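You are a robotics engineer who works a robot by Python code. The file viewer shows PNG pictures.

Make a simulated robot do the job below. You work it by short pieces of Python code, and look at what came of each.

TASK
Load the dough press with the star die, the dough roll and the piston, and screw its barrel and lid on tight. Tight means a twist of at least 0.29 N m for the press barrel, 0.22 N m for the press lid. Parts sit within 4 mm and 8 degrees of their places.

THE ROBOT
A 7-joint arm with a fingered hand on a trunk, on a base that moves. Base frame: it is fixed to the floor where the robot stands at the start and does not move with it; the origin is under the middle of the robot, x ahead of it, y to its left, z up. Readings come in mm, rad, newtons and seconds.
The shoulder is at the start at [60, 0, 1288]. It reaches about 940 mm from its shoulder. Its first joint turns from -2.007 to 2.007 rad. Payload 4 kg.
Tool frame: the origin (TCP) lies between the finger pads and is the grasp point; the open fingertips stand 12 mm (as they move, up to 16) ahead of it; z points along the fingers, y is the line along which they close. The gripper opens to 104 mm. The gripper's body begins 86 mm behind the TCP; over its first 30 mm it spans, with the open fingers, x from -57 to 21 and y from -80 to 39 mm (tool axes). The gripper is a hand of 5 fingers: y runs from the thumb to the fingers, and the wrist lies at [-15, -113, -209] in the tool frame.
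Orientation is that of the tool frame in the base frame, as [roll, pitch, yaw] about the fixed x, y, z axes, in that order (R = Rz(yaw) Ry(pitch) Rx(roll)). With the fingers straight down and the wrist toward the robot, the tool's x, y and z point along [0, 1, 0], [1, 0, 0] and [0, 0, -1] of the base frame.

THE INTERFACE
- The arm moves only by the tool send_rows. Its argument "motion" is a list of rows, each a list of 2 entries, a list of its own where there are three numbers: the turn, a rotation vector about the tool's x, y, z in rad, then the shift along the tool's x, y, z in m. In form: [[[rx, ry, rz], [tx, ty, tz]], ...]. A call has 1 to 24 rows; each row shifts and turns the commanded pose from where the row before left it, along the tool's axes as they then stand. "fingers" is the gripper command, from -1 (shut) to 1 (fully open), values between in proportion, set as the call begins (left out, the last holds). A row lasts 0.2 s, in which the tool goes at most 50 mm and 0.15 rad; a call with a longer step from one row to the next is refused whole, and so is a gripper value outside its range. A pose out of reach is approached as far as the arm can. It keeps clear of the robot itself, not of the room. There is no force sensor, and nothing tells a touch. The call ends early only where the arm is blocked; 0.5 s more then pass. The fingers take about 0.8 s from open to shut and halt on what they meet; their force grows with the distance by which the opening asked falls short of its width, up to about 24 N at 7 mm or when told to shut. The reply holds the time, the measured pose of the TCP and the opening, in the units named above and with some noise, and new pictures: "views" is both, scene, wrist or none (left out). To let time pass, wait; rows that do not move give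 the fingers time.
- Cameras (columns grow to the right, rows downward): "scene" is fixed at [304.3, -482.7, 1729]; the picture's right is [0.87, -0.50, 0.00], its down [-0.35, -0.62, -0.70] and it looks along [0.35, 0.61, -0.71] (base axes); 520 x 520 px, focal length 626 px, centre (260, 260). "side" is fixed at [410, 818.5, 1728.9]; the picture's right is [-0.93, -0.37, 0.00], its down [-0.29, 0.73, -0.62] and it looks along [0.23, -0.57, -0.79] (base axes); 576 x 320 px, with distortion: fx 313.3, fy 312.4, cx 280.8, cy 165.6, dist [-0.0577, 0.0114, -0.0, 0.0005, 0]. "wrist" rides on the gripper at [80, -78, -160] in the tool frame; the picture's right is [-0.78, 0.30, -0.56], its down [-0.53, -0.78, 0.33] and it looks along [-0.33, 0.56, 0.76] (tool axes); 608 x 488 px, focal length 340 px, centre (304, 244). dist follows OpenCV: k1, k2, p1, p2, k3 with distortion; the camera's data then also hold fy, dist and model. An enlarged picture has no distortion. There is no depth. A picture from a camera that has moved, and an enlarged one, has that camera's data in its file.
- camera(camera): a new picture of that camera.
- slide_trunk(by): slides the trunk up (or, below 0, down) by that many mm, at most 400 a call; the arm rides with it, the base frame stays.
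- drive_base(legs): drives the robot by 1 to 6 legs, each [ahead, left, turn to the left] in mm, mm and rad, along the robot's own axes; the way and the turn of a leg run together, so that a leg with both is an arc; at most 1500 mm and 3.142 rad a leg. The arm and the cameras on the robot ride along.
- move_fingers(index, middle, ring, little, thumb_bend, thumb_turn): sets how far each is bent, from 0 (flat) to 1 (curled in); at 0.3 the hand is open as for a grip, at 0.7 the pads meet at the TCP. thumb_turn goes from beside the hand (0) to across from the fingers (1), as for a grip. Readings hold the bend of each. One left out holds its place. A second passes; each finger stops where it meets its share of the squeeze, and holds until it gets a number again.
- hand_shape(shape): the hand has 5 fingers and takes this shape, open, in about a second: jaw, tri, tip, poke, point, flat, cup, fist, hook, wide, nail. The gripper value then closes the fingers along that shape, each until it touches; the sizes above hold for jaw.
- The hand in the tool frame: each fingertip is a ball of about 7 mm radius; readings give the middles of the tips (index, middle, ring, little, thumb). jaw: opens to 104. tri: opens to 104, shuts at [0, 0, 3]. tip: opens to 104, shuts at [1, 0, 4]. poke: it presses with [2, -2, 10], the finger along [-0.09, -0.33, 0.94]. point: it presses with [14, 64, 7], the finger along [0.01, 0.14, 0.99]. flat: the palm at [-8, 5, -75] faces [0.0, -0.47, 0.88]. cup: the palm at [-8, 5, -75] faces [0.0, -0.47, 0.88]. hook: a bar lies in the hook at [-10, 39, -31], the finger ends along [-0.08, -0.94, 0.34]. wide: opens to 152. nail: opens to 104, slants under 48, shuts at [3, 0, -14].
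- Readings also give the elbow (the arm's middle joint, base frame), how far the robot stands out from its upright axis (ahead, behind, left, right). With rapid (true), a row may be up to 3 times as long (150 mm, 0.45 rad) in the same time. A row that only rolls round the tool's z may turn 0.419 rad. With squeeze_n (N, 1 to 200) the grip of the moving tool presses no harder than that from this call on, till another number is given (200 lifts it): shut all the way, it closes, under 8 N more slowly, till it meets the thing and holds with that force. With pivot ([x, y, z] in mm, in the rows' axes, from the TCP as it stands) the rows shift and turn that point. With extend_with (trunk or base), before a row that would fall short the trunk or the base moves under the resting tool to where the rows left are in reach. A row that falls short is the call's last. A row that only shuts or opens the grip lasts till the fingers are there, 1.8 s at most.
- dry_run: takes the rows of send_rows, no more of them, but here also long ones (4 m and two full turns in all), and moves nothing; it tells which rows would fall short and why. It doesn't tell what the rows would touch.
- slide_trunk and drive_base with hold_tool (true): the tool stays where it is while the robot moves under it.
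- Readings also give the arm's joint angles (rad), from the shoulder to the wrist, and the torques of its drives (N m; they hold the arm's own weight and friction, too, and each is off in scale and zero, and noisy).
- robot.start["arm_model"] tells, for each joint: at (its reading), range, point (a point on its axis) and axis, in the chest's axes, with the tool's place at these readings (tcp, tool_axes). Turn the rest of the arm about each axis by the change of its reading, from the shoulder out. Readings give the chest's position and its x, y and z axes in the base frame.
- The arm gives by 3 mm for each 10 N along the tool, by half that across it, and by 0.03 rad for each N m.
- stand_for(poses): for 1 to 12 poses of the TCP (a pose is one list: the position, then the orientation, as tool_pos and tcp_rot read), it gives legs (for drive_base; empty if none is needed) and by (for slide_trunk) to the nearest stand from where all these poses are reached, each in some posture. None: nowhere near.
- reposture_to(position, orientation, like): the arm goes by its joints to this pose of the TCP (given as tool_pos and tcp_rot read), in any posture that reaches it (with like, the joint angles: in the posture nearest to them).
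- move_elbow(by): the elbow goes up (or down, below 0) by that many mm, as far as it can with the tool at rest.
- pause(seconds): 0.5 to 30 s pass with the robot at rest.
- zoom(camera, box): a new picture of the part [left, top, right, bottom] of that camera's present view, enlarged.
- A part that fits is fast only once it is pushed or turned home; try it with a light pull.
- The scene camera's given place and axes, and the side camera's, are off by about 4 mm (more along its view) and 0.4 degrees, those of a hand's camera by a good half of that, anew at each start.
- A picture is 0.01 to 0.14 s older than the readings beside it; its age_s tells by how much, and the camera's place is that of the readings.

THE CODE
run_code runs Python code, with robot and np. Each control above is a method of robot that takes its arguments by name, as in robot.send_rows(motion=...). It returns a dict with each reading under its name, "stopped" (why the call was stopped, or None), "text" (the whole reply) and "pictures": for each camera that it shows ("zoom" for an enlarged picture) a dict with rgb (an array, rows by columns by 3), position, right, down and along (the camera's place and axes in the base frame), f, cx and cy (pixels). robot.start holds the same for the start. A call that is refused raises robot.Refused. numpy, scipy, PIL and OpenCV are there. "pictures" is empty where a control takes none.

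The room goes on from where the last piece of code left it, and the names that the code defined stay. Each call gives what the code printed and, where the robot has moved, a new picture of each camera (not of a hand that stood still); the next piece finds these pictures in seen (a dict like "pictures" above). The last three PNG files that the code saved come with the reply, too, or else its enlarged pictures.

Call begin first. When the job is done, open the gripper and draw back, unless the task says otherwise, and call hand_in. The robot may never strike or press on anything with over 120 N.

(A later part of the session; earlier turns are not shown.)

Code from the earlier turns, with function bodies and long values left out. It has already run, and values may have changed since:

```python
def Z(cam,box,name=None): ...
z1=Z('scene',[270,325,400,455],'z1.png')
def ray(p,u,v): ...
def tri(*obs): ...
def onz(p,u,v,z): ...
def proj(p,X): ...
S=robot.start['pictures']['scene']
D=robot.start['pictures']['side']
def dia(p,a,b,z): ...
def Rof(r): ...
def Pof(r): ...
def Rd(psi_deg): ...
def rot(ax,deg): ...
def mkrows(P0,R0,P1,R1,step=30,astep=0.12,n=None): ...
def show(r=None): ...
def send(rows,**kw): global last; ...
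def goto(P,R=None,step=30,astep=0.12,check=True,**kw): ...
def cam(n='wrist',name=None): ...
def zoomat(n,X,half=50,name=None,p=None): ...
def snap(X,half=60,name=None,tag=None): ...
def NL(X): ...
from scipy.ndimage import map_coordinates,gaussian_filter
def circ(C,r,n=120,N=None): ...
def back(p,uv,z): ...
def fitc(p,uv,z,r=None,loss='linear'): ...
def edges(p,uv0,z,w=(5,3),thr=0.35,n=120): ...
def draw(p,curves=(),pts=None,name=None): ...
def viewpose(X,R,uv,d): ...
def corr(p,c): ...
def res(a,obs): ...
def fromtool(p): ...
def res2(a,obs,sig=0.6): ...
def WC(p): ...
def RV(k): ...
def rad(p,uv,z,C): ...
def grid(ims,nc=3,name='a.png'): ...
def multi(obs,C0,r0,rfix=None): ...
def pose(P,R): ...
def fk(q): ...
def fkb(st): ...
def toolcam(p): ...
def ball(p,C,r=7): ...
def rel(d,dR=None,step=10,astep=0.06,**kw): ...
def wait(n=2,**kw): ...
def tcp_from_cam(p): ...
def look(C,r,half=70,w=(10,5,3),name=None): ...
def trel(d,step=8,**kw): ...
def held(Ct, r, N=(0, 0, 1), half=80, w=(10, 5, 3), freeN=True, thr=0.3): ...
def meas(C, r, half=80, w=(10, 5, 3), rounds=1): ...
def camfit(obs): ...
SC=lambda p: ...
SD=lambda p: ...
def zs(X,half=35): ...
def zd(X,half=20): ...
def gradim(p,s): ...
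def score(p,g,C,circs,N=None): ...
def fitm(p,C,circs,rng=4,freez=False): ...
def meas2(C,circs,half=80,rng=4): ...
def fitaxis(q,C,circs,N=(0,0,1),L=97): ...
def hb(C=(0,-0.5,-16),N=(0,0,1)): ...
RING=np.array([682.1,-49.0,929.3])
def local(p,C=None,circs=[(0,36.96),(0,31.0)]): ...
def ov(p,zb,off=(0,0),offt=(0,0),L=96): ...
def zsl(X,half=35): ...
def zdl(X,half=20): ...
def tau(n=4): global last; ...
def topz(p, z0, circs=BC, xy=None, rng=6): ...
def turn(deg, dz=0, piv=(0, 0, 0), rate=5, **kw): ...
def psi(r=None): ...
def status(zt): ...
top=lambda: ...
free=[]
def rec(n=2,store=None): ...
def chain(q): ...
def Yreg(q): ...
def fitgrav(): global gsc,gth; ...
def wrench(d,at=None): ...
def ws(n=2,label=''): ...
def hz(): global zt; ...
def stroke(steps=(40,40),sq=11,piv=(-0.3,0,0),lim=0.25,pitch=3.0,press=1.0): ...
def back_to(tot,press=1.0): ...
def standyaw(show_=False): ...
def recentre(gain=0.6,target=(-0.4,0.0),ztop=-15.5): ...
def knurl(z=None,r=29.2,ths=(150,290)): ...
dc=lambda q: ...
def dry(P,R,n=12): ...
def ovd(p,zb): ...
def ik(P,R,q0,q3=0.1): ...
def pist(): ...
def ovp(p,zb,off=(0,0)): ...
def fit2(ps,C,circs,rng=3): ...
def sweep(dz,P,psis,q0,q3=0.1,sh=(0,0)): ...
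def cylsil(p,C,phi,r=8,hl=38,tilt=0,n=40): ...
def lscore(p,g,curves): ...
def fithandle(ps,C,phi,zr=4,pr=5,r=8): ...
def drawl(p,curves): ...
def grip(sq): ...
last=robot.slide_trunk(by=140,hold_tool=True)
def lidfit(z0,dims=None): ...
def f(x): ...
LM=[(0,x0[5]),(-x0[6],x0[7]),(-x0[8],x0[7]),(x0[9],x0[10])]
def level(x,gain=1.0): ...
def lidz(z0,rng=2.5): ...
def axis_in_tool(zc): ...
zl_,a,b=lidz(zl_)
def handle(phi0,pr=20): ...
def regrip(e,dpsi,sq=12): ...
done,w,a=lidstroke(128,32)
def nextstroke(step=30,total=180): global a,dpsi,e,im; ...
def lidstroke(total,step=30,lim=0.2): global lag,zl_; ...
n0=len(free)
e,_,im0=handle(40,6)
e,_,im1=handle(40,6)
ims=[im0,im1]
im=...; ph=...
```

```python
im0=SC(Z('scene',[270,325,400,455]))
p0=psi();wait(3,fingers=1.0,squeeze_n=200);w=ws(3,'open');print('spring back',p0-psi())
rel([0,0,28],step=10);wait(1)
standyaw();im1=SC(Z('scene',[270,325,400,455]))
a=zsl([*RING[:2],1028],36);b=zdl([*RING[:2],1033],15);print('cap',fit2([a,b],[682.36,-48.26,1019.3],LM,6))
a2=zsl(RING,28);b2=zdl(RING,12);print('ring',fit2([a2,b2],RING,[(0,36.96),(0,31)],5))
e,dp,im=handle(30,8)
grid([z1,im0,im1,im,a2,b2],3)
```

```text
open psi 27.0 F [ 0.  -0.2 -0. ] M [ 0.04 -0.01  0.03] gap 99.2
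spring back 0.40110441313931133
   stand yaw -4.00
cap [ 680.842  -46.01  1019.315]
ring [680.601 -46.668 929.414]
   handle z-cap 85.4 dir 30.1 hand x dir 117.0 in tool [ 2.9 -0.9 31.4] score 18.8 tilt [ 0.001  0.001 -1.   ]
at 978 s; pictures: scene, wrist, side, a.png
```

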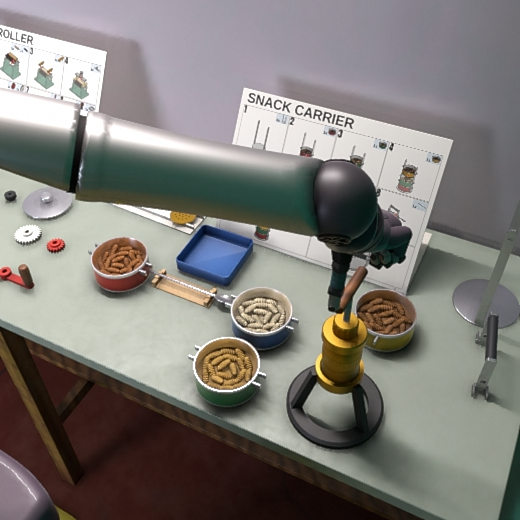

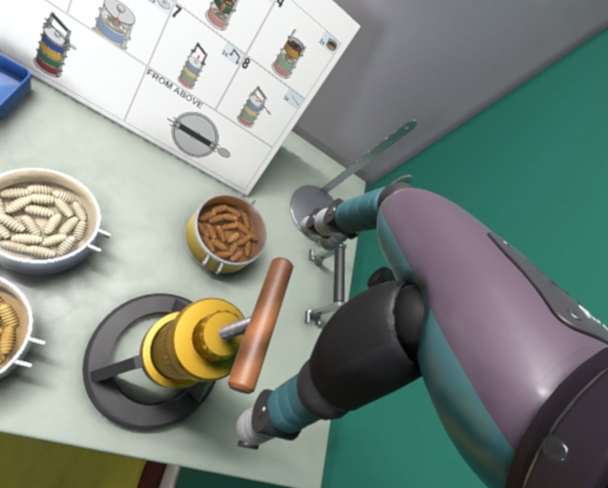

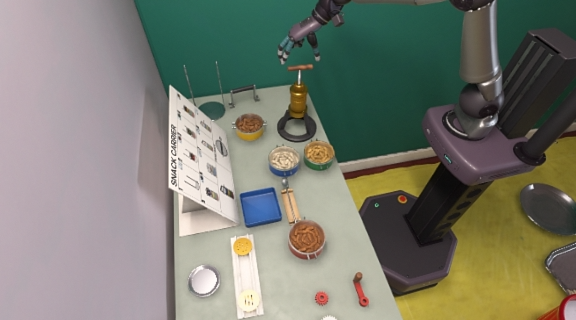

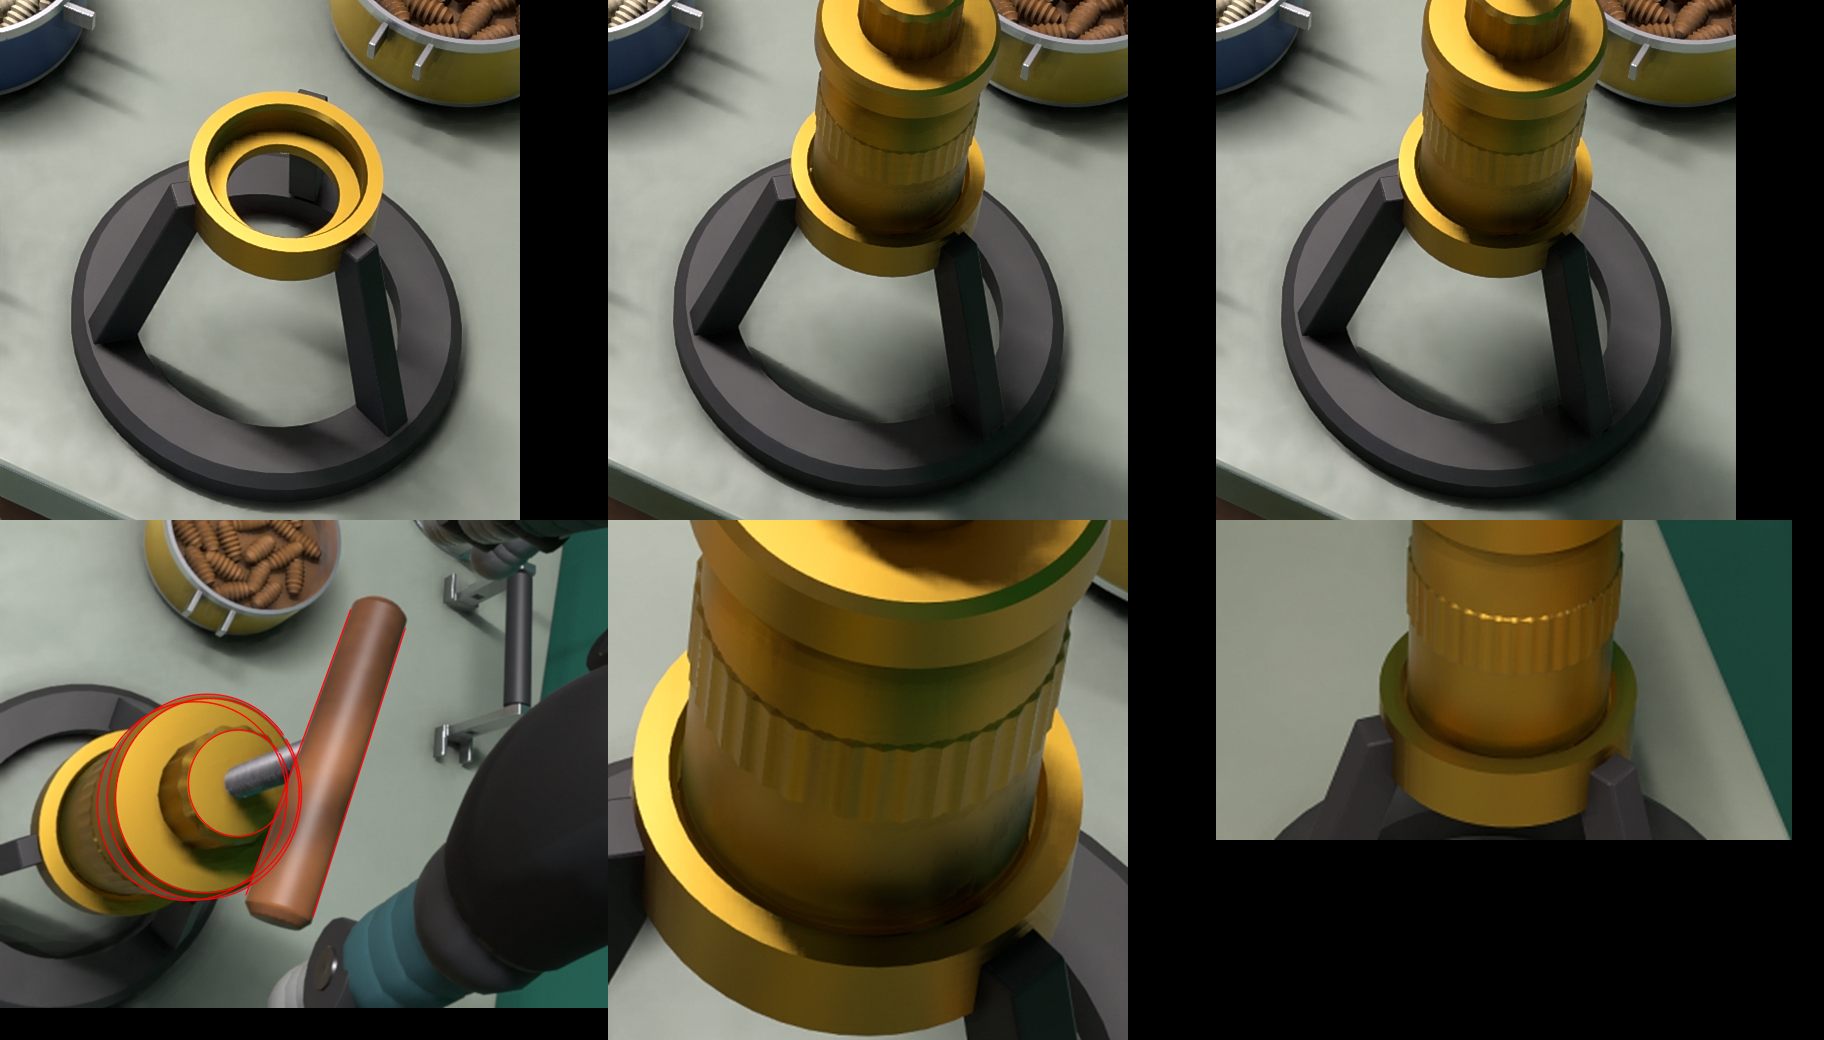

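```python
RING=np.array([680.6,-46.7,929.3]);capxy=np.array([680.84,-46.01])
rel([0,0,20],step=10)
last=robot.hand_shape(shape='tip');wait(3,fingers=0.1);print(last['fingertips'],last['finger_gap'])
goto([681,-46.5,zl_+85.5+30],Rd(67));wait(1);show()
n0=len(free)
for a_ in (0,12,12,12,-18,-18):
    if a_: turn(a_)
    d=rec(4,free)
fitgrav()
for d in free[n0:]: print('%.0f'%d['psi'],*wrench(d))
e,dp,im=handle(30,8);print(last['fingertips'])
grid([im,zdl([*RING[:2],1110],25)],2)
```

```text
[[-0.3, 37.0, 4.5], [-9.3, -2.6, -46.9], [-24.6, -7.2, -54.6], [-35.8, -7.9, -62.6], [0.3, -37.1, 3.4]] 58.1
t 984.0 pos [680.6, -46.9, 1134.5] psi 66.9 z [-0.002 -0.001 -1.   ] gap 58.0 stop None 
   q [0.492, 0.656, -0.552, 1.241, 0.991, 1.393, -1.724] tau [-0.42, -17.39, -2.08, -6.77, 0.78, 0.2, 0.06]
scale [1.    1.001 1.007 0.992 0.974 1.025 1.   ] rms free [0.052 0.08  0.057 0.058 0.011 0.019 0.009] views [0.25  0.472 0.206 0.191 0.058 0.063 0.037]
hand moment [ 0.479  0.011 -0.451]
67 [-0.182  0.167 -0.064 -0.038 -0.042 -0.041] 0.08188077906916254
55 [-0.125  0.067 -0.014 -0.015 -0.027  0.002] 0.08050043366928378
43 [-0.111 -0.072 -0.085  0.025 -0.018  0.006] 0.07877315474479113
31 [ 0.541 -0.079  0.105 -0.001  0.143  0.059] 0.0752821219183441
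49 [-0.007  0.064  0.132 -0.037  0.021 -0.026] 0.07964886484744887
67 [-0.203  0.112 -0.106 -0.024 -0.053 -0.03 ] 0.0813445224336878
   handle z-cap 84.9 dir 30.5 hand x dir 156.9 in tool [-2.1  0.5 29. ] score 18.1 tilt [-0.003 -0.003 -1.   ]
[[-0.3, 37.0, 4.5], [-9.3, -2.6, -46.9], [-24.6, -7.2, -54.6], [-35.8, -7.9, -62.6], [0.3, -37.1, 3.4]]
at 1003 s; pictures: scene, wrist, side, a.png
```

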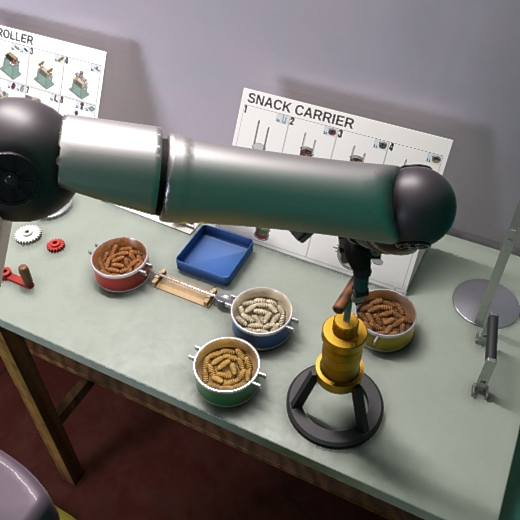

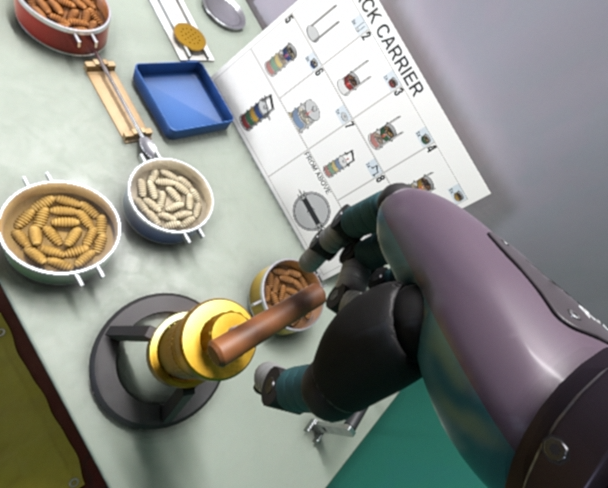

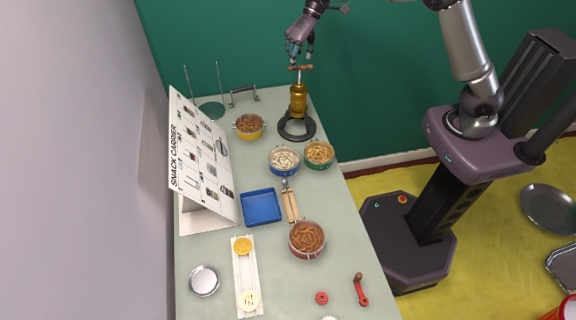

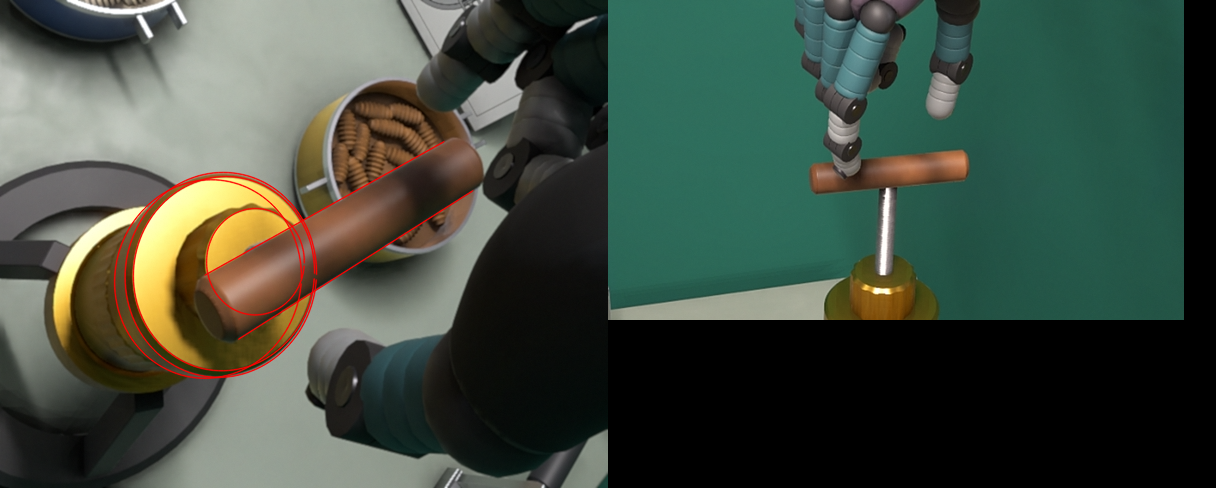

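```python
wait(2,fingers=0.3);wait(3,fingers=0.02);print(last['fingertips'])
trel([-2.0,0.5,0]);trel([0,0,14],step=5);w=ws(2);trel([0,0,14],step=4);w=ws(3,'down');e,dp,im0=handle(30,8);ph=dp+90+psi()
if abs(w[2])<2:
    turn(6,0,piv=(0,0,0));w=ws(3)
    for i in range(6):
        turn(2,0,piv=(0,0,0));w=ws(4,'turn');e,dp,im=handle(ph-1,6);ph=dp+90+psi()
        Ft=Rof(last).T@w[:3];print('    F tool',Ft.round(1),last['fingertips'][0],last['fingertips'][4])
        if np.linalg.norm(Ft[:2])>1.2: trel([-Ft[0]*0.2,-Ft[1]*0.15,0])
        if w[5]<-0.25 or np.linalg.norm(w[:3])>5: break
    standyaw();grid([im0,im,zdl([*RING[:2],1110],20)],3)
```

```text
[[-0.3, 33.3, 3.6], [-9.3, -2.6, -46.9], [-24.6, -7.2, -54.6], [-35.8, -7.9, -62.6], [0.2, -34.5, 2.9]]
 psi 66.9 F [-0.1  0.1  0.1] M [-0.04  0.    0.  ] gap 52.1
down psi 66.9 F [0.4 0.1 0.2] M [-0.05  0.09  0.04] gap 52.1
   handle z-cap 83.7 dir 30.4 hand x dir 156.9 in tool [ 0.5 -0.8  1.8] score 16.8 tilt [-0.002 -0.004 -1.   ]
 psi 61.2 F [ 0.2  0.1 -0.2] M [-0.02  0.03  0.02] gap 52.1
turn psi 59.4 F [-0.2  0.1 -0.2] M [-0.02 -0.06 -0.02] gap 52.1
   handle z-cap 85.6 dir 30.4 hand x dir 149.4 in tool [-0.1  0.5  0.5] score 16.8 tilt [-0.002  0.002 -1.   ]
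    F tool [0.2 0.  0.2] [-0.3, 33.3, 3.6] [0.2, -34.5, 2.9]
turn psi 57.3 F [-0.   0.2  0.1] M [-0.06  0.01 -0.01] gap 52.1
   handle z-cap 84.6 dir 30.8 hand x dir 147.2 in tool [-0.4  0.9  1.7] score 17.6 tilt [-0.002  0.002 -1.   ]
    F tool [ 0.1  0.1 -0.1] [-0.3, 33.3, 3.6] [0.2, -34.5, 2.9]
turn psi 55.3 F [-0.3  0.1  0.2] M [-0.04 -0.04 -0.05] gap 52.8
   handle z-cap 84.8 dir 30.3 hand x dir 145.3 in tool [-0.4  0.5  0.9] score 17.1 tilt [-0.003  0.002 -1.   ]
    F tool [ 0.3 -0.1 -0.2] [0.0, 32.6, 4.5] [-0.4, -34.9, 3.0]
turn psi 53.3 F [ 0.4  0.2 -0.4] M [0.1  0.17 0.04] gap 53.5
   handle z-cap 84.4 dir 30.8 hand x dir 143.3 in tool [-0.4  0.4  1.2] score 17.4 tilt [-0.006  0.001 -1.   ]
    F tool [-0.2  0.4  0.4] [0.2, 33.7, 3.4] [0.0, -34.3, 2.4]
turn psi 51.7 F [-0.9  0.4  0.9] M [-0.02  0.09 -0.24] gap 52.5
   handle z-cap 84.2 dir 30.2 hand x dir 141.8 in tool [-0.3  0.2  0.4] score 17.5 tilt [-0.006  0.001 -1.   ]
    F tool [ 1.  -0.3 -0.9] [0.2, 33.7, 3.4] [-0.1, -34.7, 2.8]
turn psi 49.8 F [0.  1.2 0.2] M [-0.08 -0.05 -0.31] gap 53.7
   handle z-cap 84.5 dir 27.2 hand x dir 139.6 in tool [-0.4  0.1  1.2] score 17.1 tilt [-0.007 -0.    -1.   ]
    F tool [ 0.8  0.9 -0.2] [0.5, 34.2, 3.8] [0.2, -35.7, 3.6]
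   stand yaw -4.00
at 1030 s; pictures: scene, wrist, side, a.png
```

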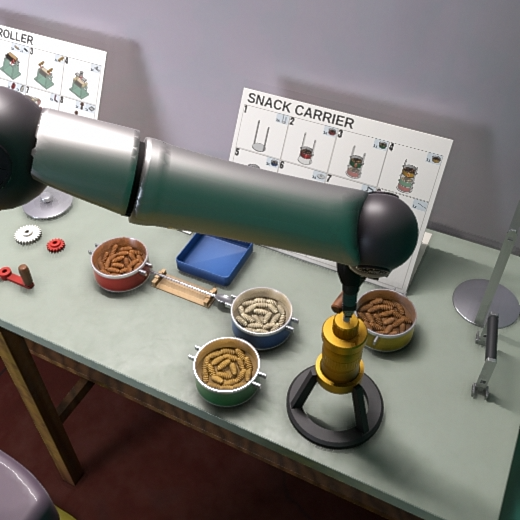

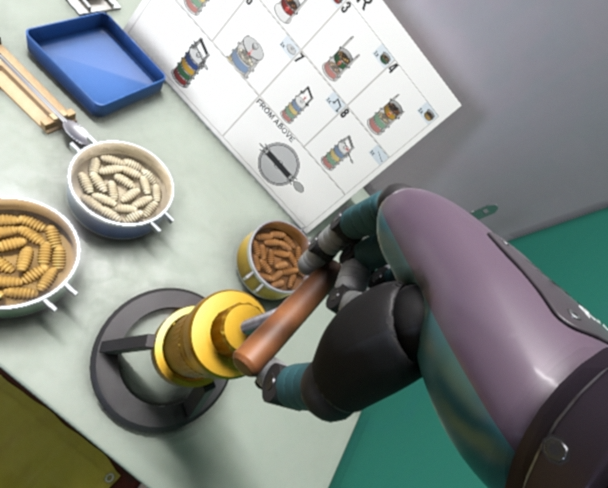

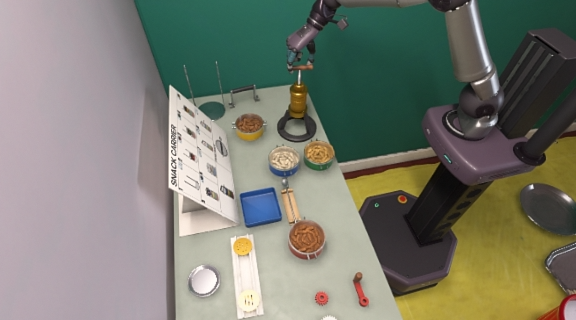

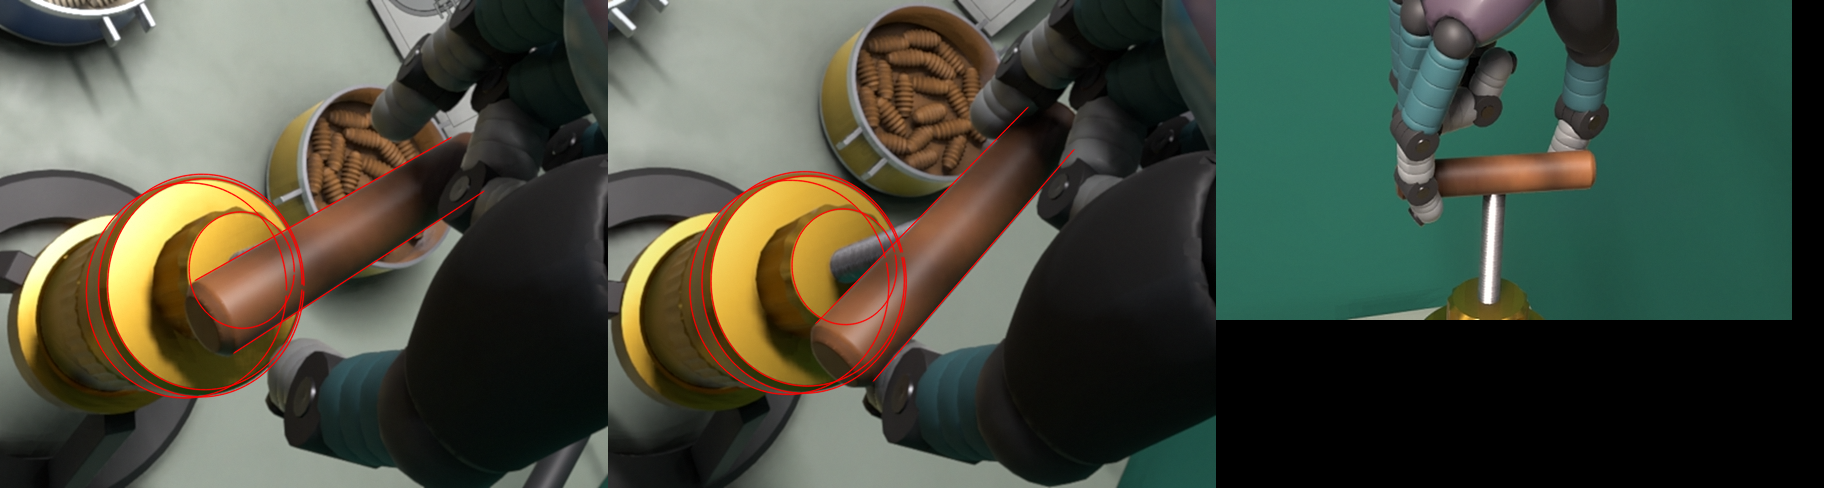

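```python
y0=standyaw();knurl()
for i in range(7):
    turn(2.5,0,piv=(0,0,0));w=ws(8,'turn');e,dp,im=handle(ph-2,6);ph=dp+90+psi()
    Ft=Rof(last).T@w[:3];print('    F tool',Ft.round(1),last['fingertips'][0],last['fingertips'][4]);y=standyaw()
    if w[5]<-0.44 or np.linalg.norm(w[:3])>5 or abs(y-y0)>1.5: break
    if np.linalg.norm(Ft[:2])>1.2: trel([-Ft[0]*0.2,-Ft[1]*0.15,0])
knurl();w=ws(10,'hold')
grid([im,zdl([*RING[:2],1110],20)],2)
```

```text
stand yaw -4.00
   ribs 36 phase deg -4.67 amp 20.4
turn psi 46.9 F [ 0.8 -1.5  1.3] M [-0.04  0.05 -0.18] gap 52.2
   handle z-cap 84.8 dir 26.9 hand x dir 137.0 in tool [ 0.1 -0.4 -0.1] score 18.2 tilt [-0.004  0.003 -1.   ]
    F tool [-1.6 -0.5 -1.3] [1.0, 32.4, 3.9] [-2.7, -32.9, 3.3]
   stand yaw -4.25
turn psi 44.8 F [ 1.1 -2.3  2. ] M [-0.04 -0.02 -0.34] gap 52.8
   handle z-cap 85.3 dir 26.4 hand x dir 134.8 in tool [-0.1 -0.3  0.5] score 17.9 tilt [-0.006  0.003 -1.   ]
    F tool [-2.4 -0.9 -2. ] [2.7, 34.2, 4.7] [-2.7, -32.9, 3.3]
   stand yaw -4.00
turn psi 42.4 F [ 1.  -2.2  2.4] M [-0.07 -0.   -0.36] gap 52.9
   handle z-cap 85.0 dir 24.4 hand x dir 132.4 in tool [-0.4 -0.4  0.7] score 18.4 tilt [-0.006  0.003 -1.   ]
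    F tool [-2.3 -0.7 -2.4] [2.1, 34.4, 5.1] [-4.6, -33.7, 3.3]
   stand yaw -4.00
turn psi 39.9 F [-0.6 -1.2  1.8] M [-0.02  0.04 -0.33] gap 52.9
   handle z-cap 85.3 dir 23.0 hand x dir 129.9 in tool [-1.1  0.1  0.4] score 18.4 tilt [-0.006  0.004 -1.   ]
    F tool [-0.5 -1.2 -1.8] [2.1, 34.4, 5.1] [-5.5, -32.5, 3.1]
   stand yaw -4.00
turn psi 37.5 F [ 0.5 -1.4  2. ] M [-0.04 -0.05 -0.4 ] gap 53.0
   handle z-cap 84.6 dir 20.9 hand x dir 127.4 in tool [-0.7 -1.1  0.1] score 18.6 tilt [-0.008  0.004 -1.   ]
    F tool [-1.4 -0.5 -2. ] [2.0, 32.3, 5.3] [-4.5, -34.0, 2.3]
   stand yaw -4.00
turn psi 34.7 F [ 0.3 -1.7  2. ] M [-0.02 -0.02 -0.4 ] gap 53.2
   handle z-cap 86.3 dir 18.4 hand x dir 124.6 in tool [-1.6  0.2  1.2] score 18.8 tilt [ 0.001 -0.    -1.   ]
    F tool [-1.5 -0.7 -2. ] [1.3, 33.9, 5.5] [-4.5, -34.0, 2.3]
   stand yaw -4.00
turn psi 32.4 F [-1.9  0.2  1.9] M [-0.01 -0.08 -0.4 ] gap 52.9
   handle z-cap 85.2 dir 16.2 hand x dir 122.2 in tool [-2.  -0.1 -0.1] score 18.6 tilt [-0.001  0.006 -1.   ]
    F tool [ 1.2 -1.5 -1.8] [1.0, 34.0, 4.3] [-5.5, -33.9, 1.8]
   stand yaw -4.00
   ribs 36 phase deg 2.25 amp 17.5
hold psi 32.3 F [-0.1  0.5  1.9] M [-0.03 -0.05 -0.34] gap 53.0
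at 1073 s; pictures: scene, wrist, side, a.png
```

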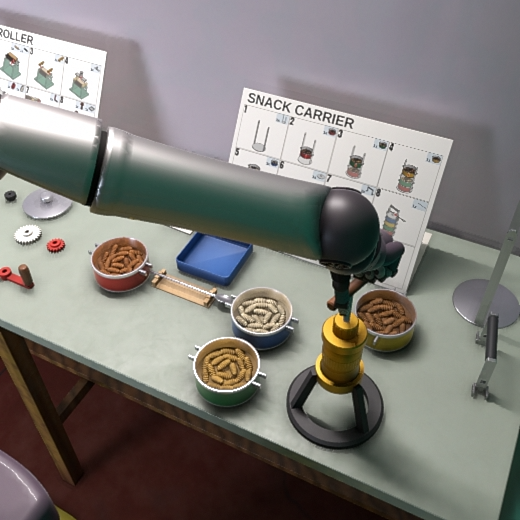

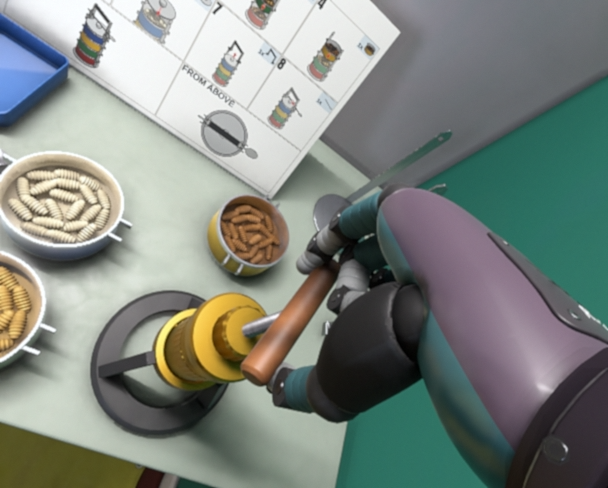

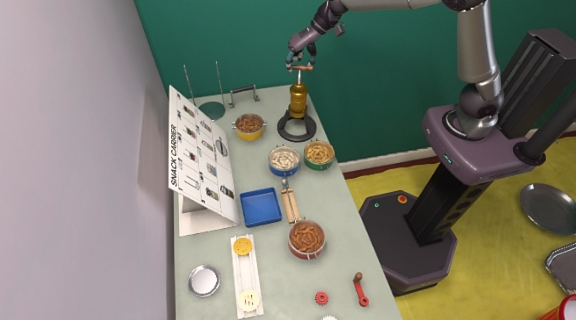

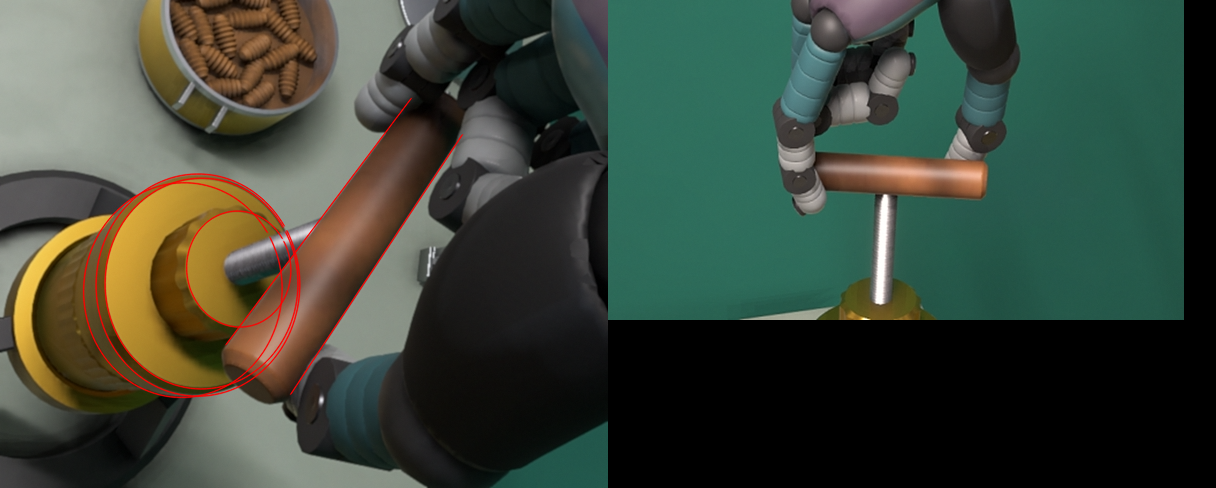

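```python
def knph(r=29.2,ths=(160,280)):
    q=zsl(RING+[0,0,35],25);g=q['rgb'].astype(float).sum(2)
    th=np.radians(np.arange(*ths,0.1));zz=np.arange(958,966,0.5)
    X=np.stack([np.tile(RING[0]+r*np.cos(th),(len(zz),1)),np.tile(RING[1]+r*np.sin(th),(len(zz),1)),np.tile(zz[:,None],(1,len(th)))],-1).reshape(-1,3)
    uv=proj(q,X);v=map_coordinates(g,[uv[:,1],uv[:,0]],order=1).reshape(len(zz),-1).mean(0);v=np.log(v)-gaussian_filter(np.log(v),50)
    A=(v*np.hanning(len(v))*np.exp(-36j*th)).sum();print('   barrel phase %.2f amp %.0f'%(-np.degrees(np.angle(A))/36,abs(A)));return q
ims=[knph()]
for i in range(5):
    turn(2.5,0,piv=(0,0,0));w=ws(8,'turn');e,dp,im=handle(ph-2,6);ph=dp+90+psi()
    Ft=Rof(last).T@w[:3];print('    F tool',Ft.round(1),last['fingertips'][0],last['fingertips'][4]);y=standyaw();q=knph()
    if w[5]<-0.5 or np.linalg.norm(w[:3])>5 or abs(y-y0)>1.5: break
    if np.linalg.norm(Ft[:2])>1.2: trel([-Ft[0]*0.2,-Ft[1]*0.15,0])
grid(ims+[q,im],3)
```

```text
barrel phase 1.86 amp 12
turn psi 30.0 F [ 0.1 -0.9  2. ] M [-0.02 -0.08 -0.4 ] gap 53.1
   handle z-cap 84.7 dir 13.6 hand x dir 119.9 in tool [-1.8 -0.9  0.3] score 18.7 tilt [-0.002  0.005 -1.   ]
    F tool [-0.8 -0.3 -2. ] [0.8, 33.0, 4.1] [-5.5, -33.9, 1.8]
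   stand yaw -4.00
   barrel phase 1.35 amp 12
turn psi 27.3 F [-0.7  0.1  1.8] M [-0.03  0.05 -0.42] gap 52.9
   handle z-cap 85.4 dir 12.4 hand x dir 117.3 in tool [-2.1 -1.1  0.2] score 18.8 tilt [-0.006  0.005 -1.   ]
    F tool [ 0.4 -0.6 -1.8] [2.3, 33.2, 3.3] [-6.1, -34.3, 2.5]
   stand yaw -4.00
   barrel phase 0.71 amp 13
turn psi 25.1 F [-1.1 -0.6  2.2] M [-0.08 -0.01 -0.56] gap 53.3
   handle z-cap 85.6 dir 11.5 hand x dir 115.0 in tool [-3.  -0.5  1.1] score 18.9 tilt [-0.005  0.003 -1.   ]
    F tool [-0.1 -1.3 -2.2] [2.3, 33.2, 3.3] [-8.3, -33.9, 2.1]
   stand yaw -4.00
   barrel phase 0.03 amp 13
at 1087 s; pictures: scene, wrist, side, a.png
```

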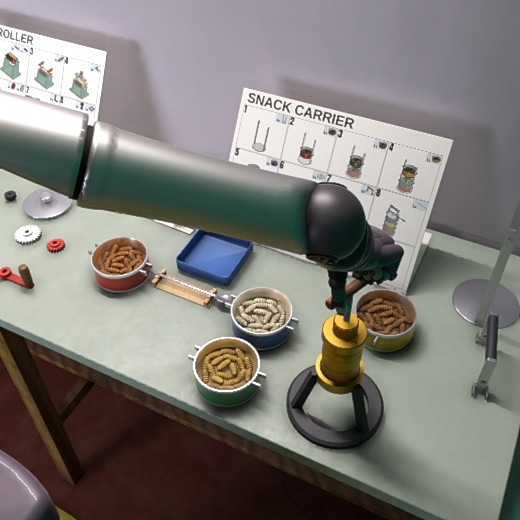

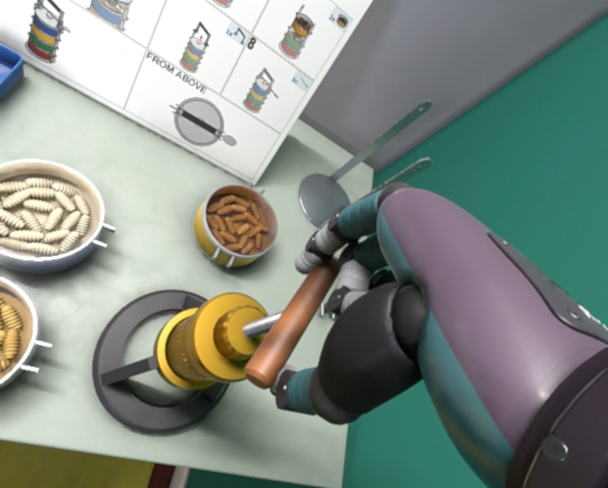

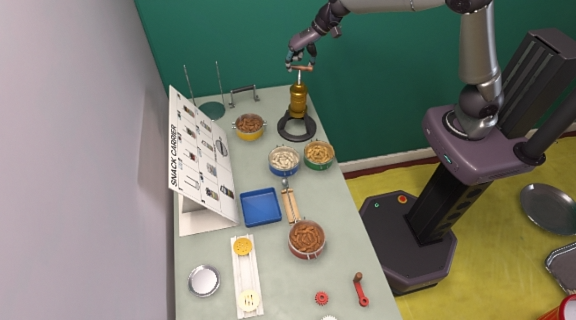

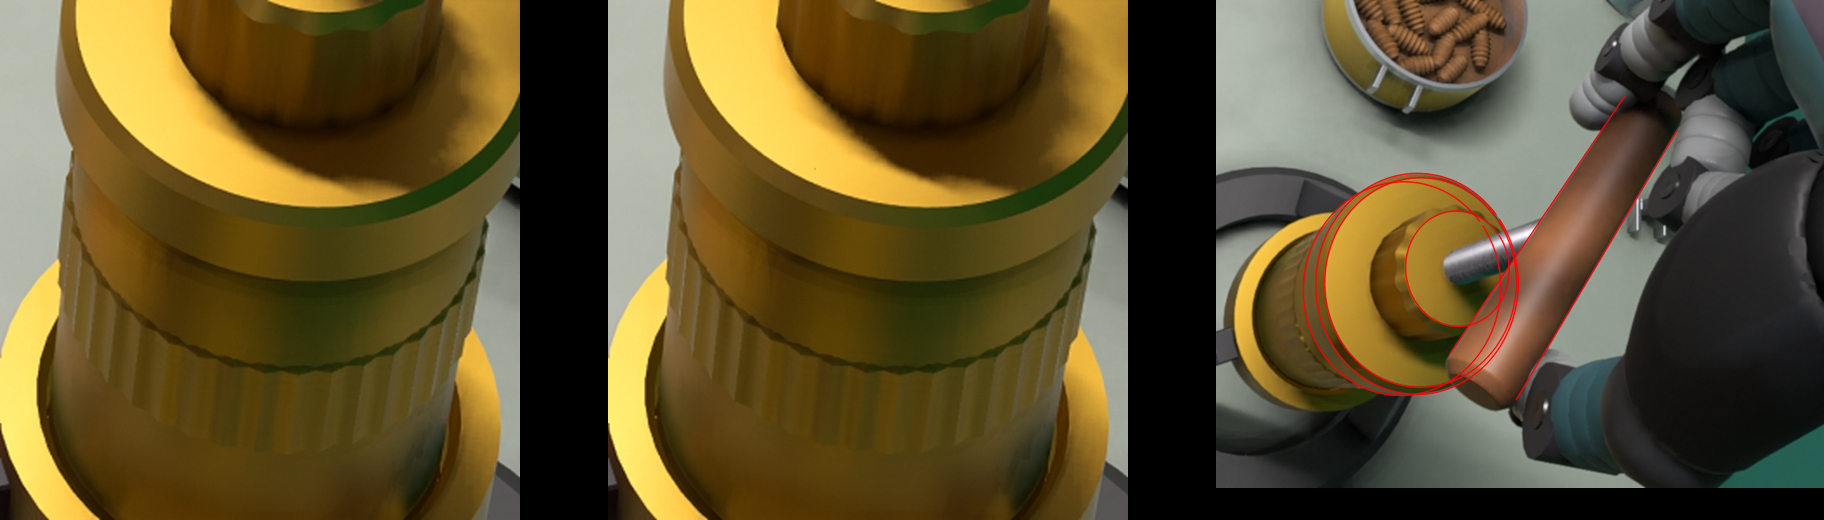

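```python
d1=rec(8);w1=wrench(d1)[0];p1=psi();print('loaded',w1.round(2),d1['tau'],p1)
turn(-16,rate=4);w=ws(3,'backed off');wait(2,fingers=0.2)
e,dp,im=handle(12,8);knph()
rel([0,0,35],step=8);turn(16,rate=4);wait(1)
d0=rec(8);w0=wrench(d0)[0];print('unloaded',w0.round(2),d0['tau'],psi());print('net twist',(w1-w0).round(2),'deflection deg',p1-psi())
e,dp,im=handle(12,8)
```

```text
loaded [-1.18 -0.37  2.09 -0.08 -0.02 -0.49] [  0.289 -15.862  -3.61   -6.965   0.701  -0.521   0.39 ] 25.05051945444985
backed off psi 40.0 F [0.3 0.1 0. ] M [-0.04  0.06  0.02] gap 51.9
   handle z-cap 84.8 dir 11.0 hand x dir 130.0 in tool [-1.2 -1.7  0.9] score 17.3 tilt [-0.004  0.003 -1.   ]
   barrel phase -0.63 amp 16
unloaded [ 0.21 -0.03 -0.06  0.    0.05  0.02] [ -0.384 -14.316  -2.674  -6.996   0.551  -0.341   0.031] 24.075863053999186
net twist [-1.39 -0.34  2.15 -0.08 -0.07 -0.51] deflection deg 0.9746564004506659
   handle z-cap 85.0 dir 10.9 hand x dir 114.1 in tool [-1.5 -1.8 35.5] score 19.0 tilt [ 0.001  0.004 -1.   ]
at 1103 s; pictures: scene, wrist, side, 1920_zoom.png, 1921_zoom.png, 1934_zoom.png
```

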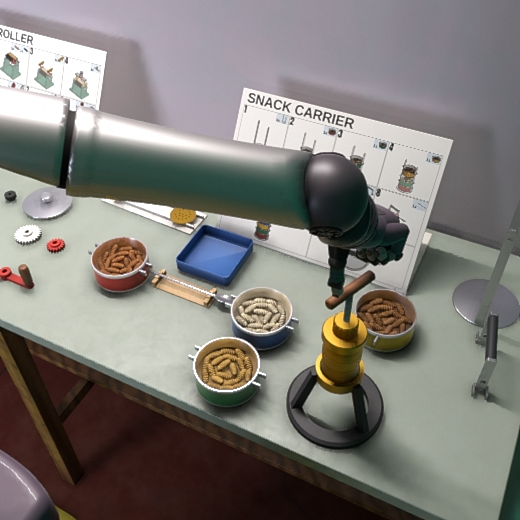

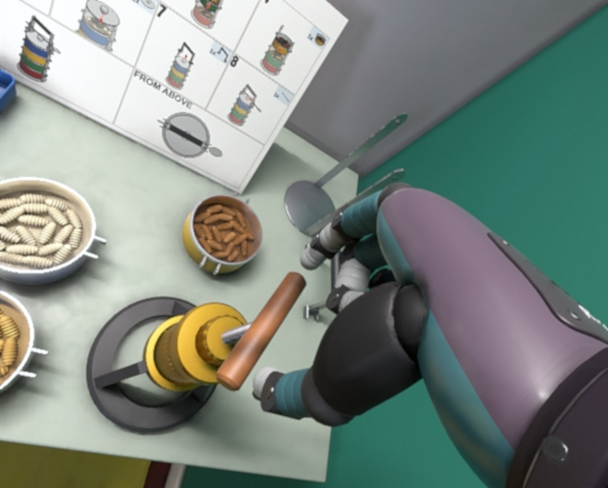

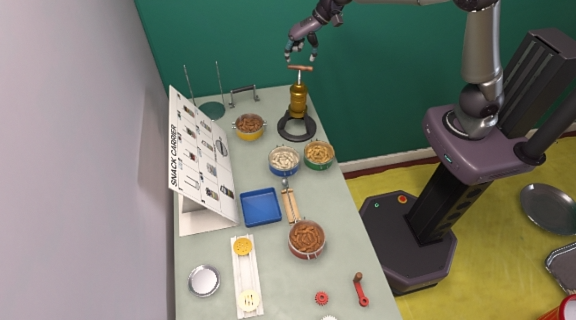

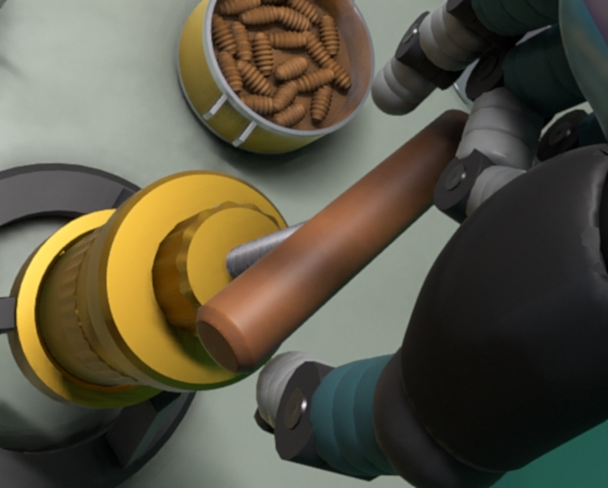

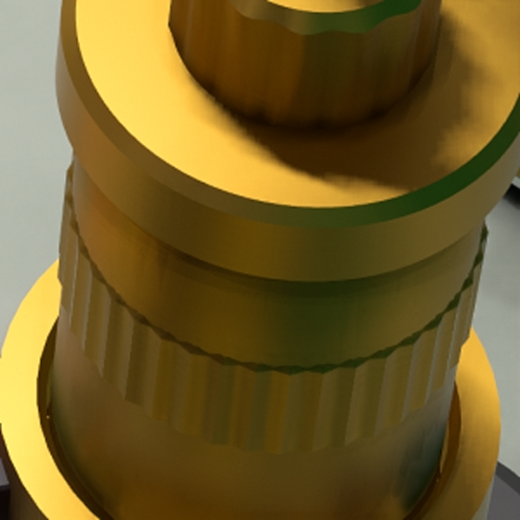

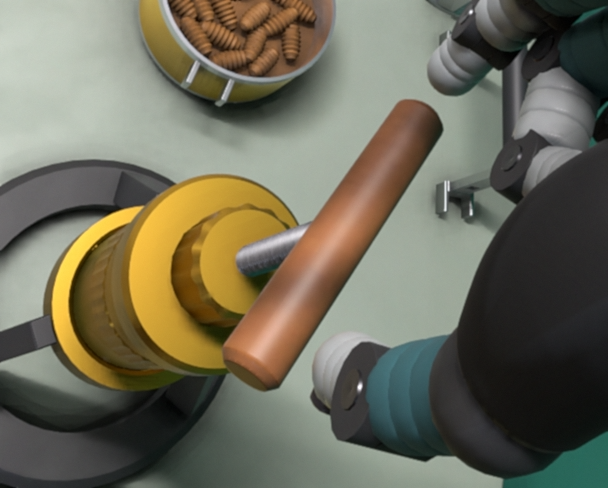

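```python
rel([0,0,50],step=15);goto([470,-150,1200],Rd(20),step=25)
last=robot.hand_shape(shape='jaw');wait(2,fingers=1.0);last=robot.pause(seconds=3);show()
a=zsl([*RING[:2],1028],36);b=zdl([*RING[:2],1033],15);print('cap',fit2([a,b],[680.8,-46,1019.1],LM,2.25))
print('ring',fit2([zsl(RING,28),zdl(RING,12)],RING,[(0,36.96),(0,31)],2.25));standyaw();knph()
s_now=cam('scene');d_now=cam('side')
def dif(a,b):
    a=a['rgb'].astype(float);b=b['rgb'].astype(float);b*=a.mean()/b.mean();return np.clip(np.abs(gaussian_filter(a-b,(1,1,0)))*3,0,255).astype(np.uint8)
grid([S,s_now,dif(S,s_now),zs([680,-46,965],110),d_now,dif(D,d_now)],3)
```

```text
t 1111.3 pos [469.2, -149.8, 1199.8] psi 20.2 z [ 0.005  0.001 -1.   ] gap 99.2 stop None 
   q [0.164, -0.25, -0.869, 1.962, 0.337, 0.901, -0.955] tau [-0.47, -1.98, 1.08, -7.5, 0.56, -0.49, 0.06]
cap [ 680.849  -46.021 1019.196]
ring [680.602 -46.675 929.436]
   stand yaw -4.00
   barrel phase -0.64 amp 16
at 1111 s; pictures: scene, wrist, side, a.png
```

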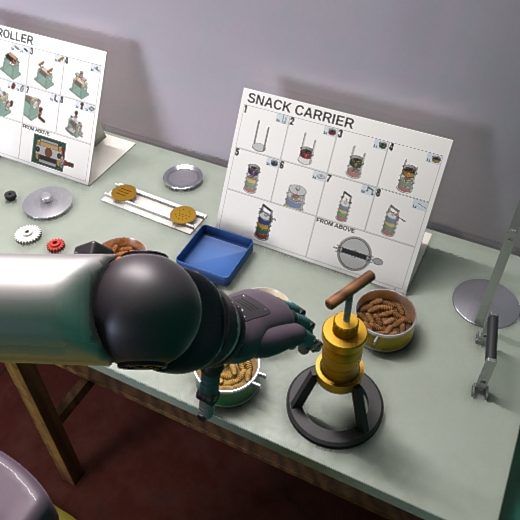

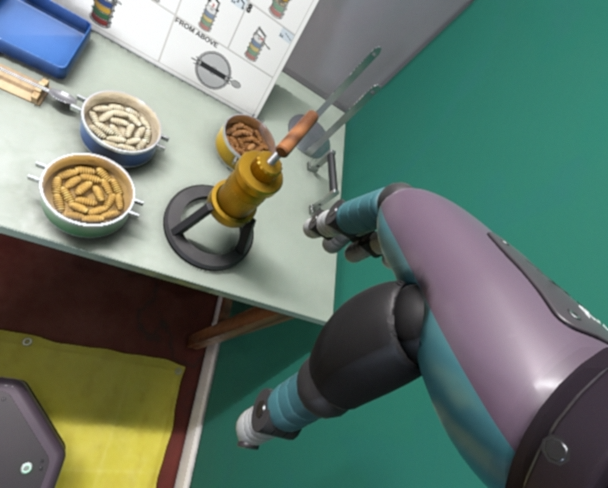

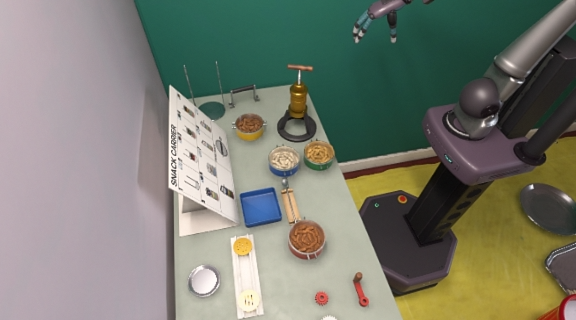

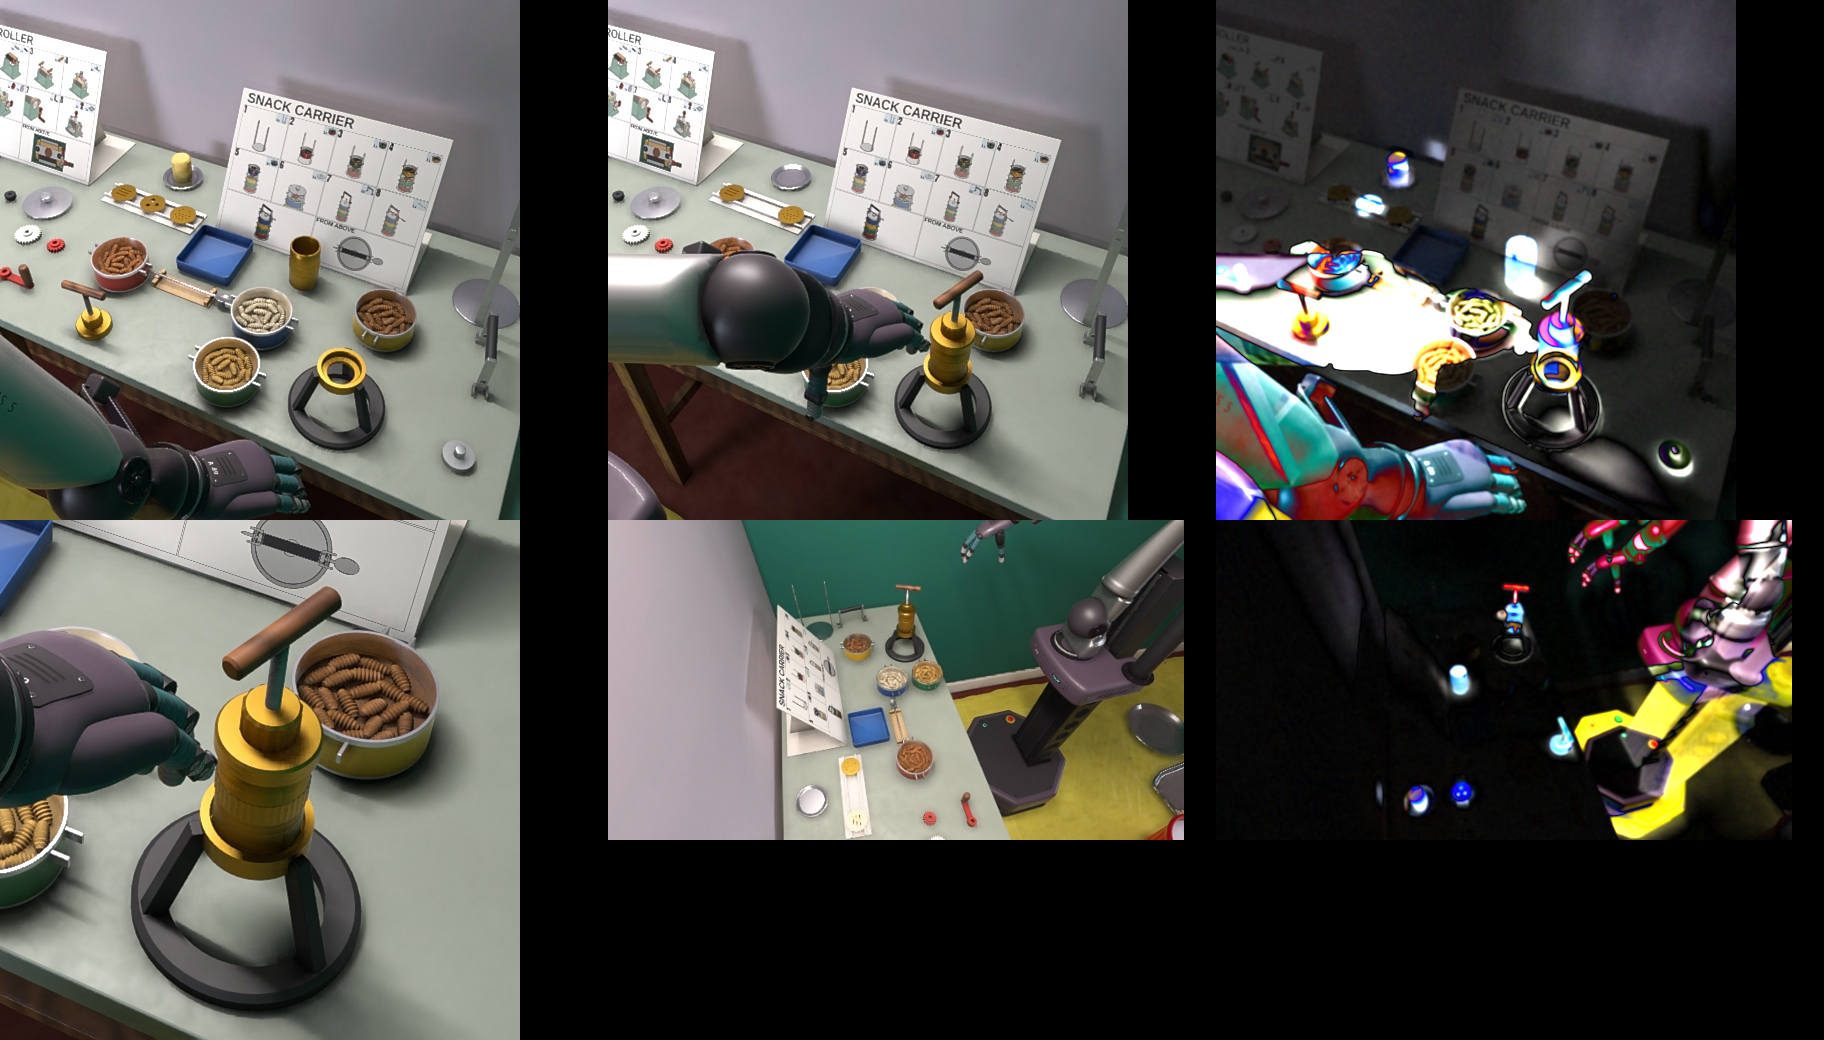

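Request:
hand_in()

```text
Handed in.
```

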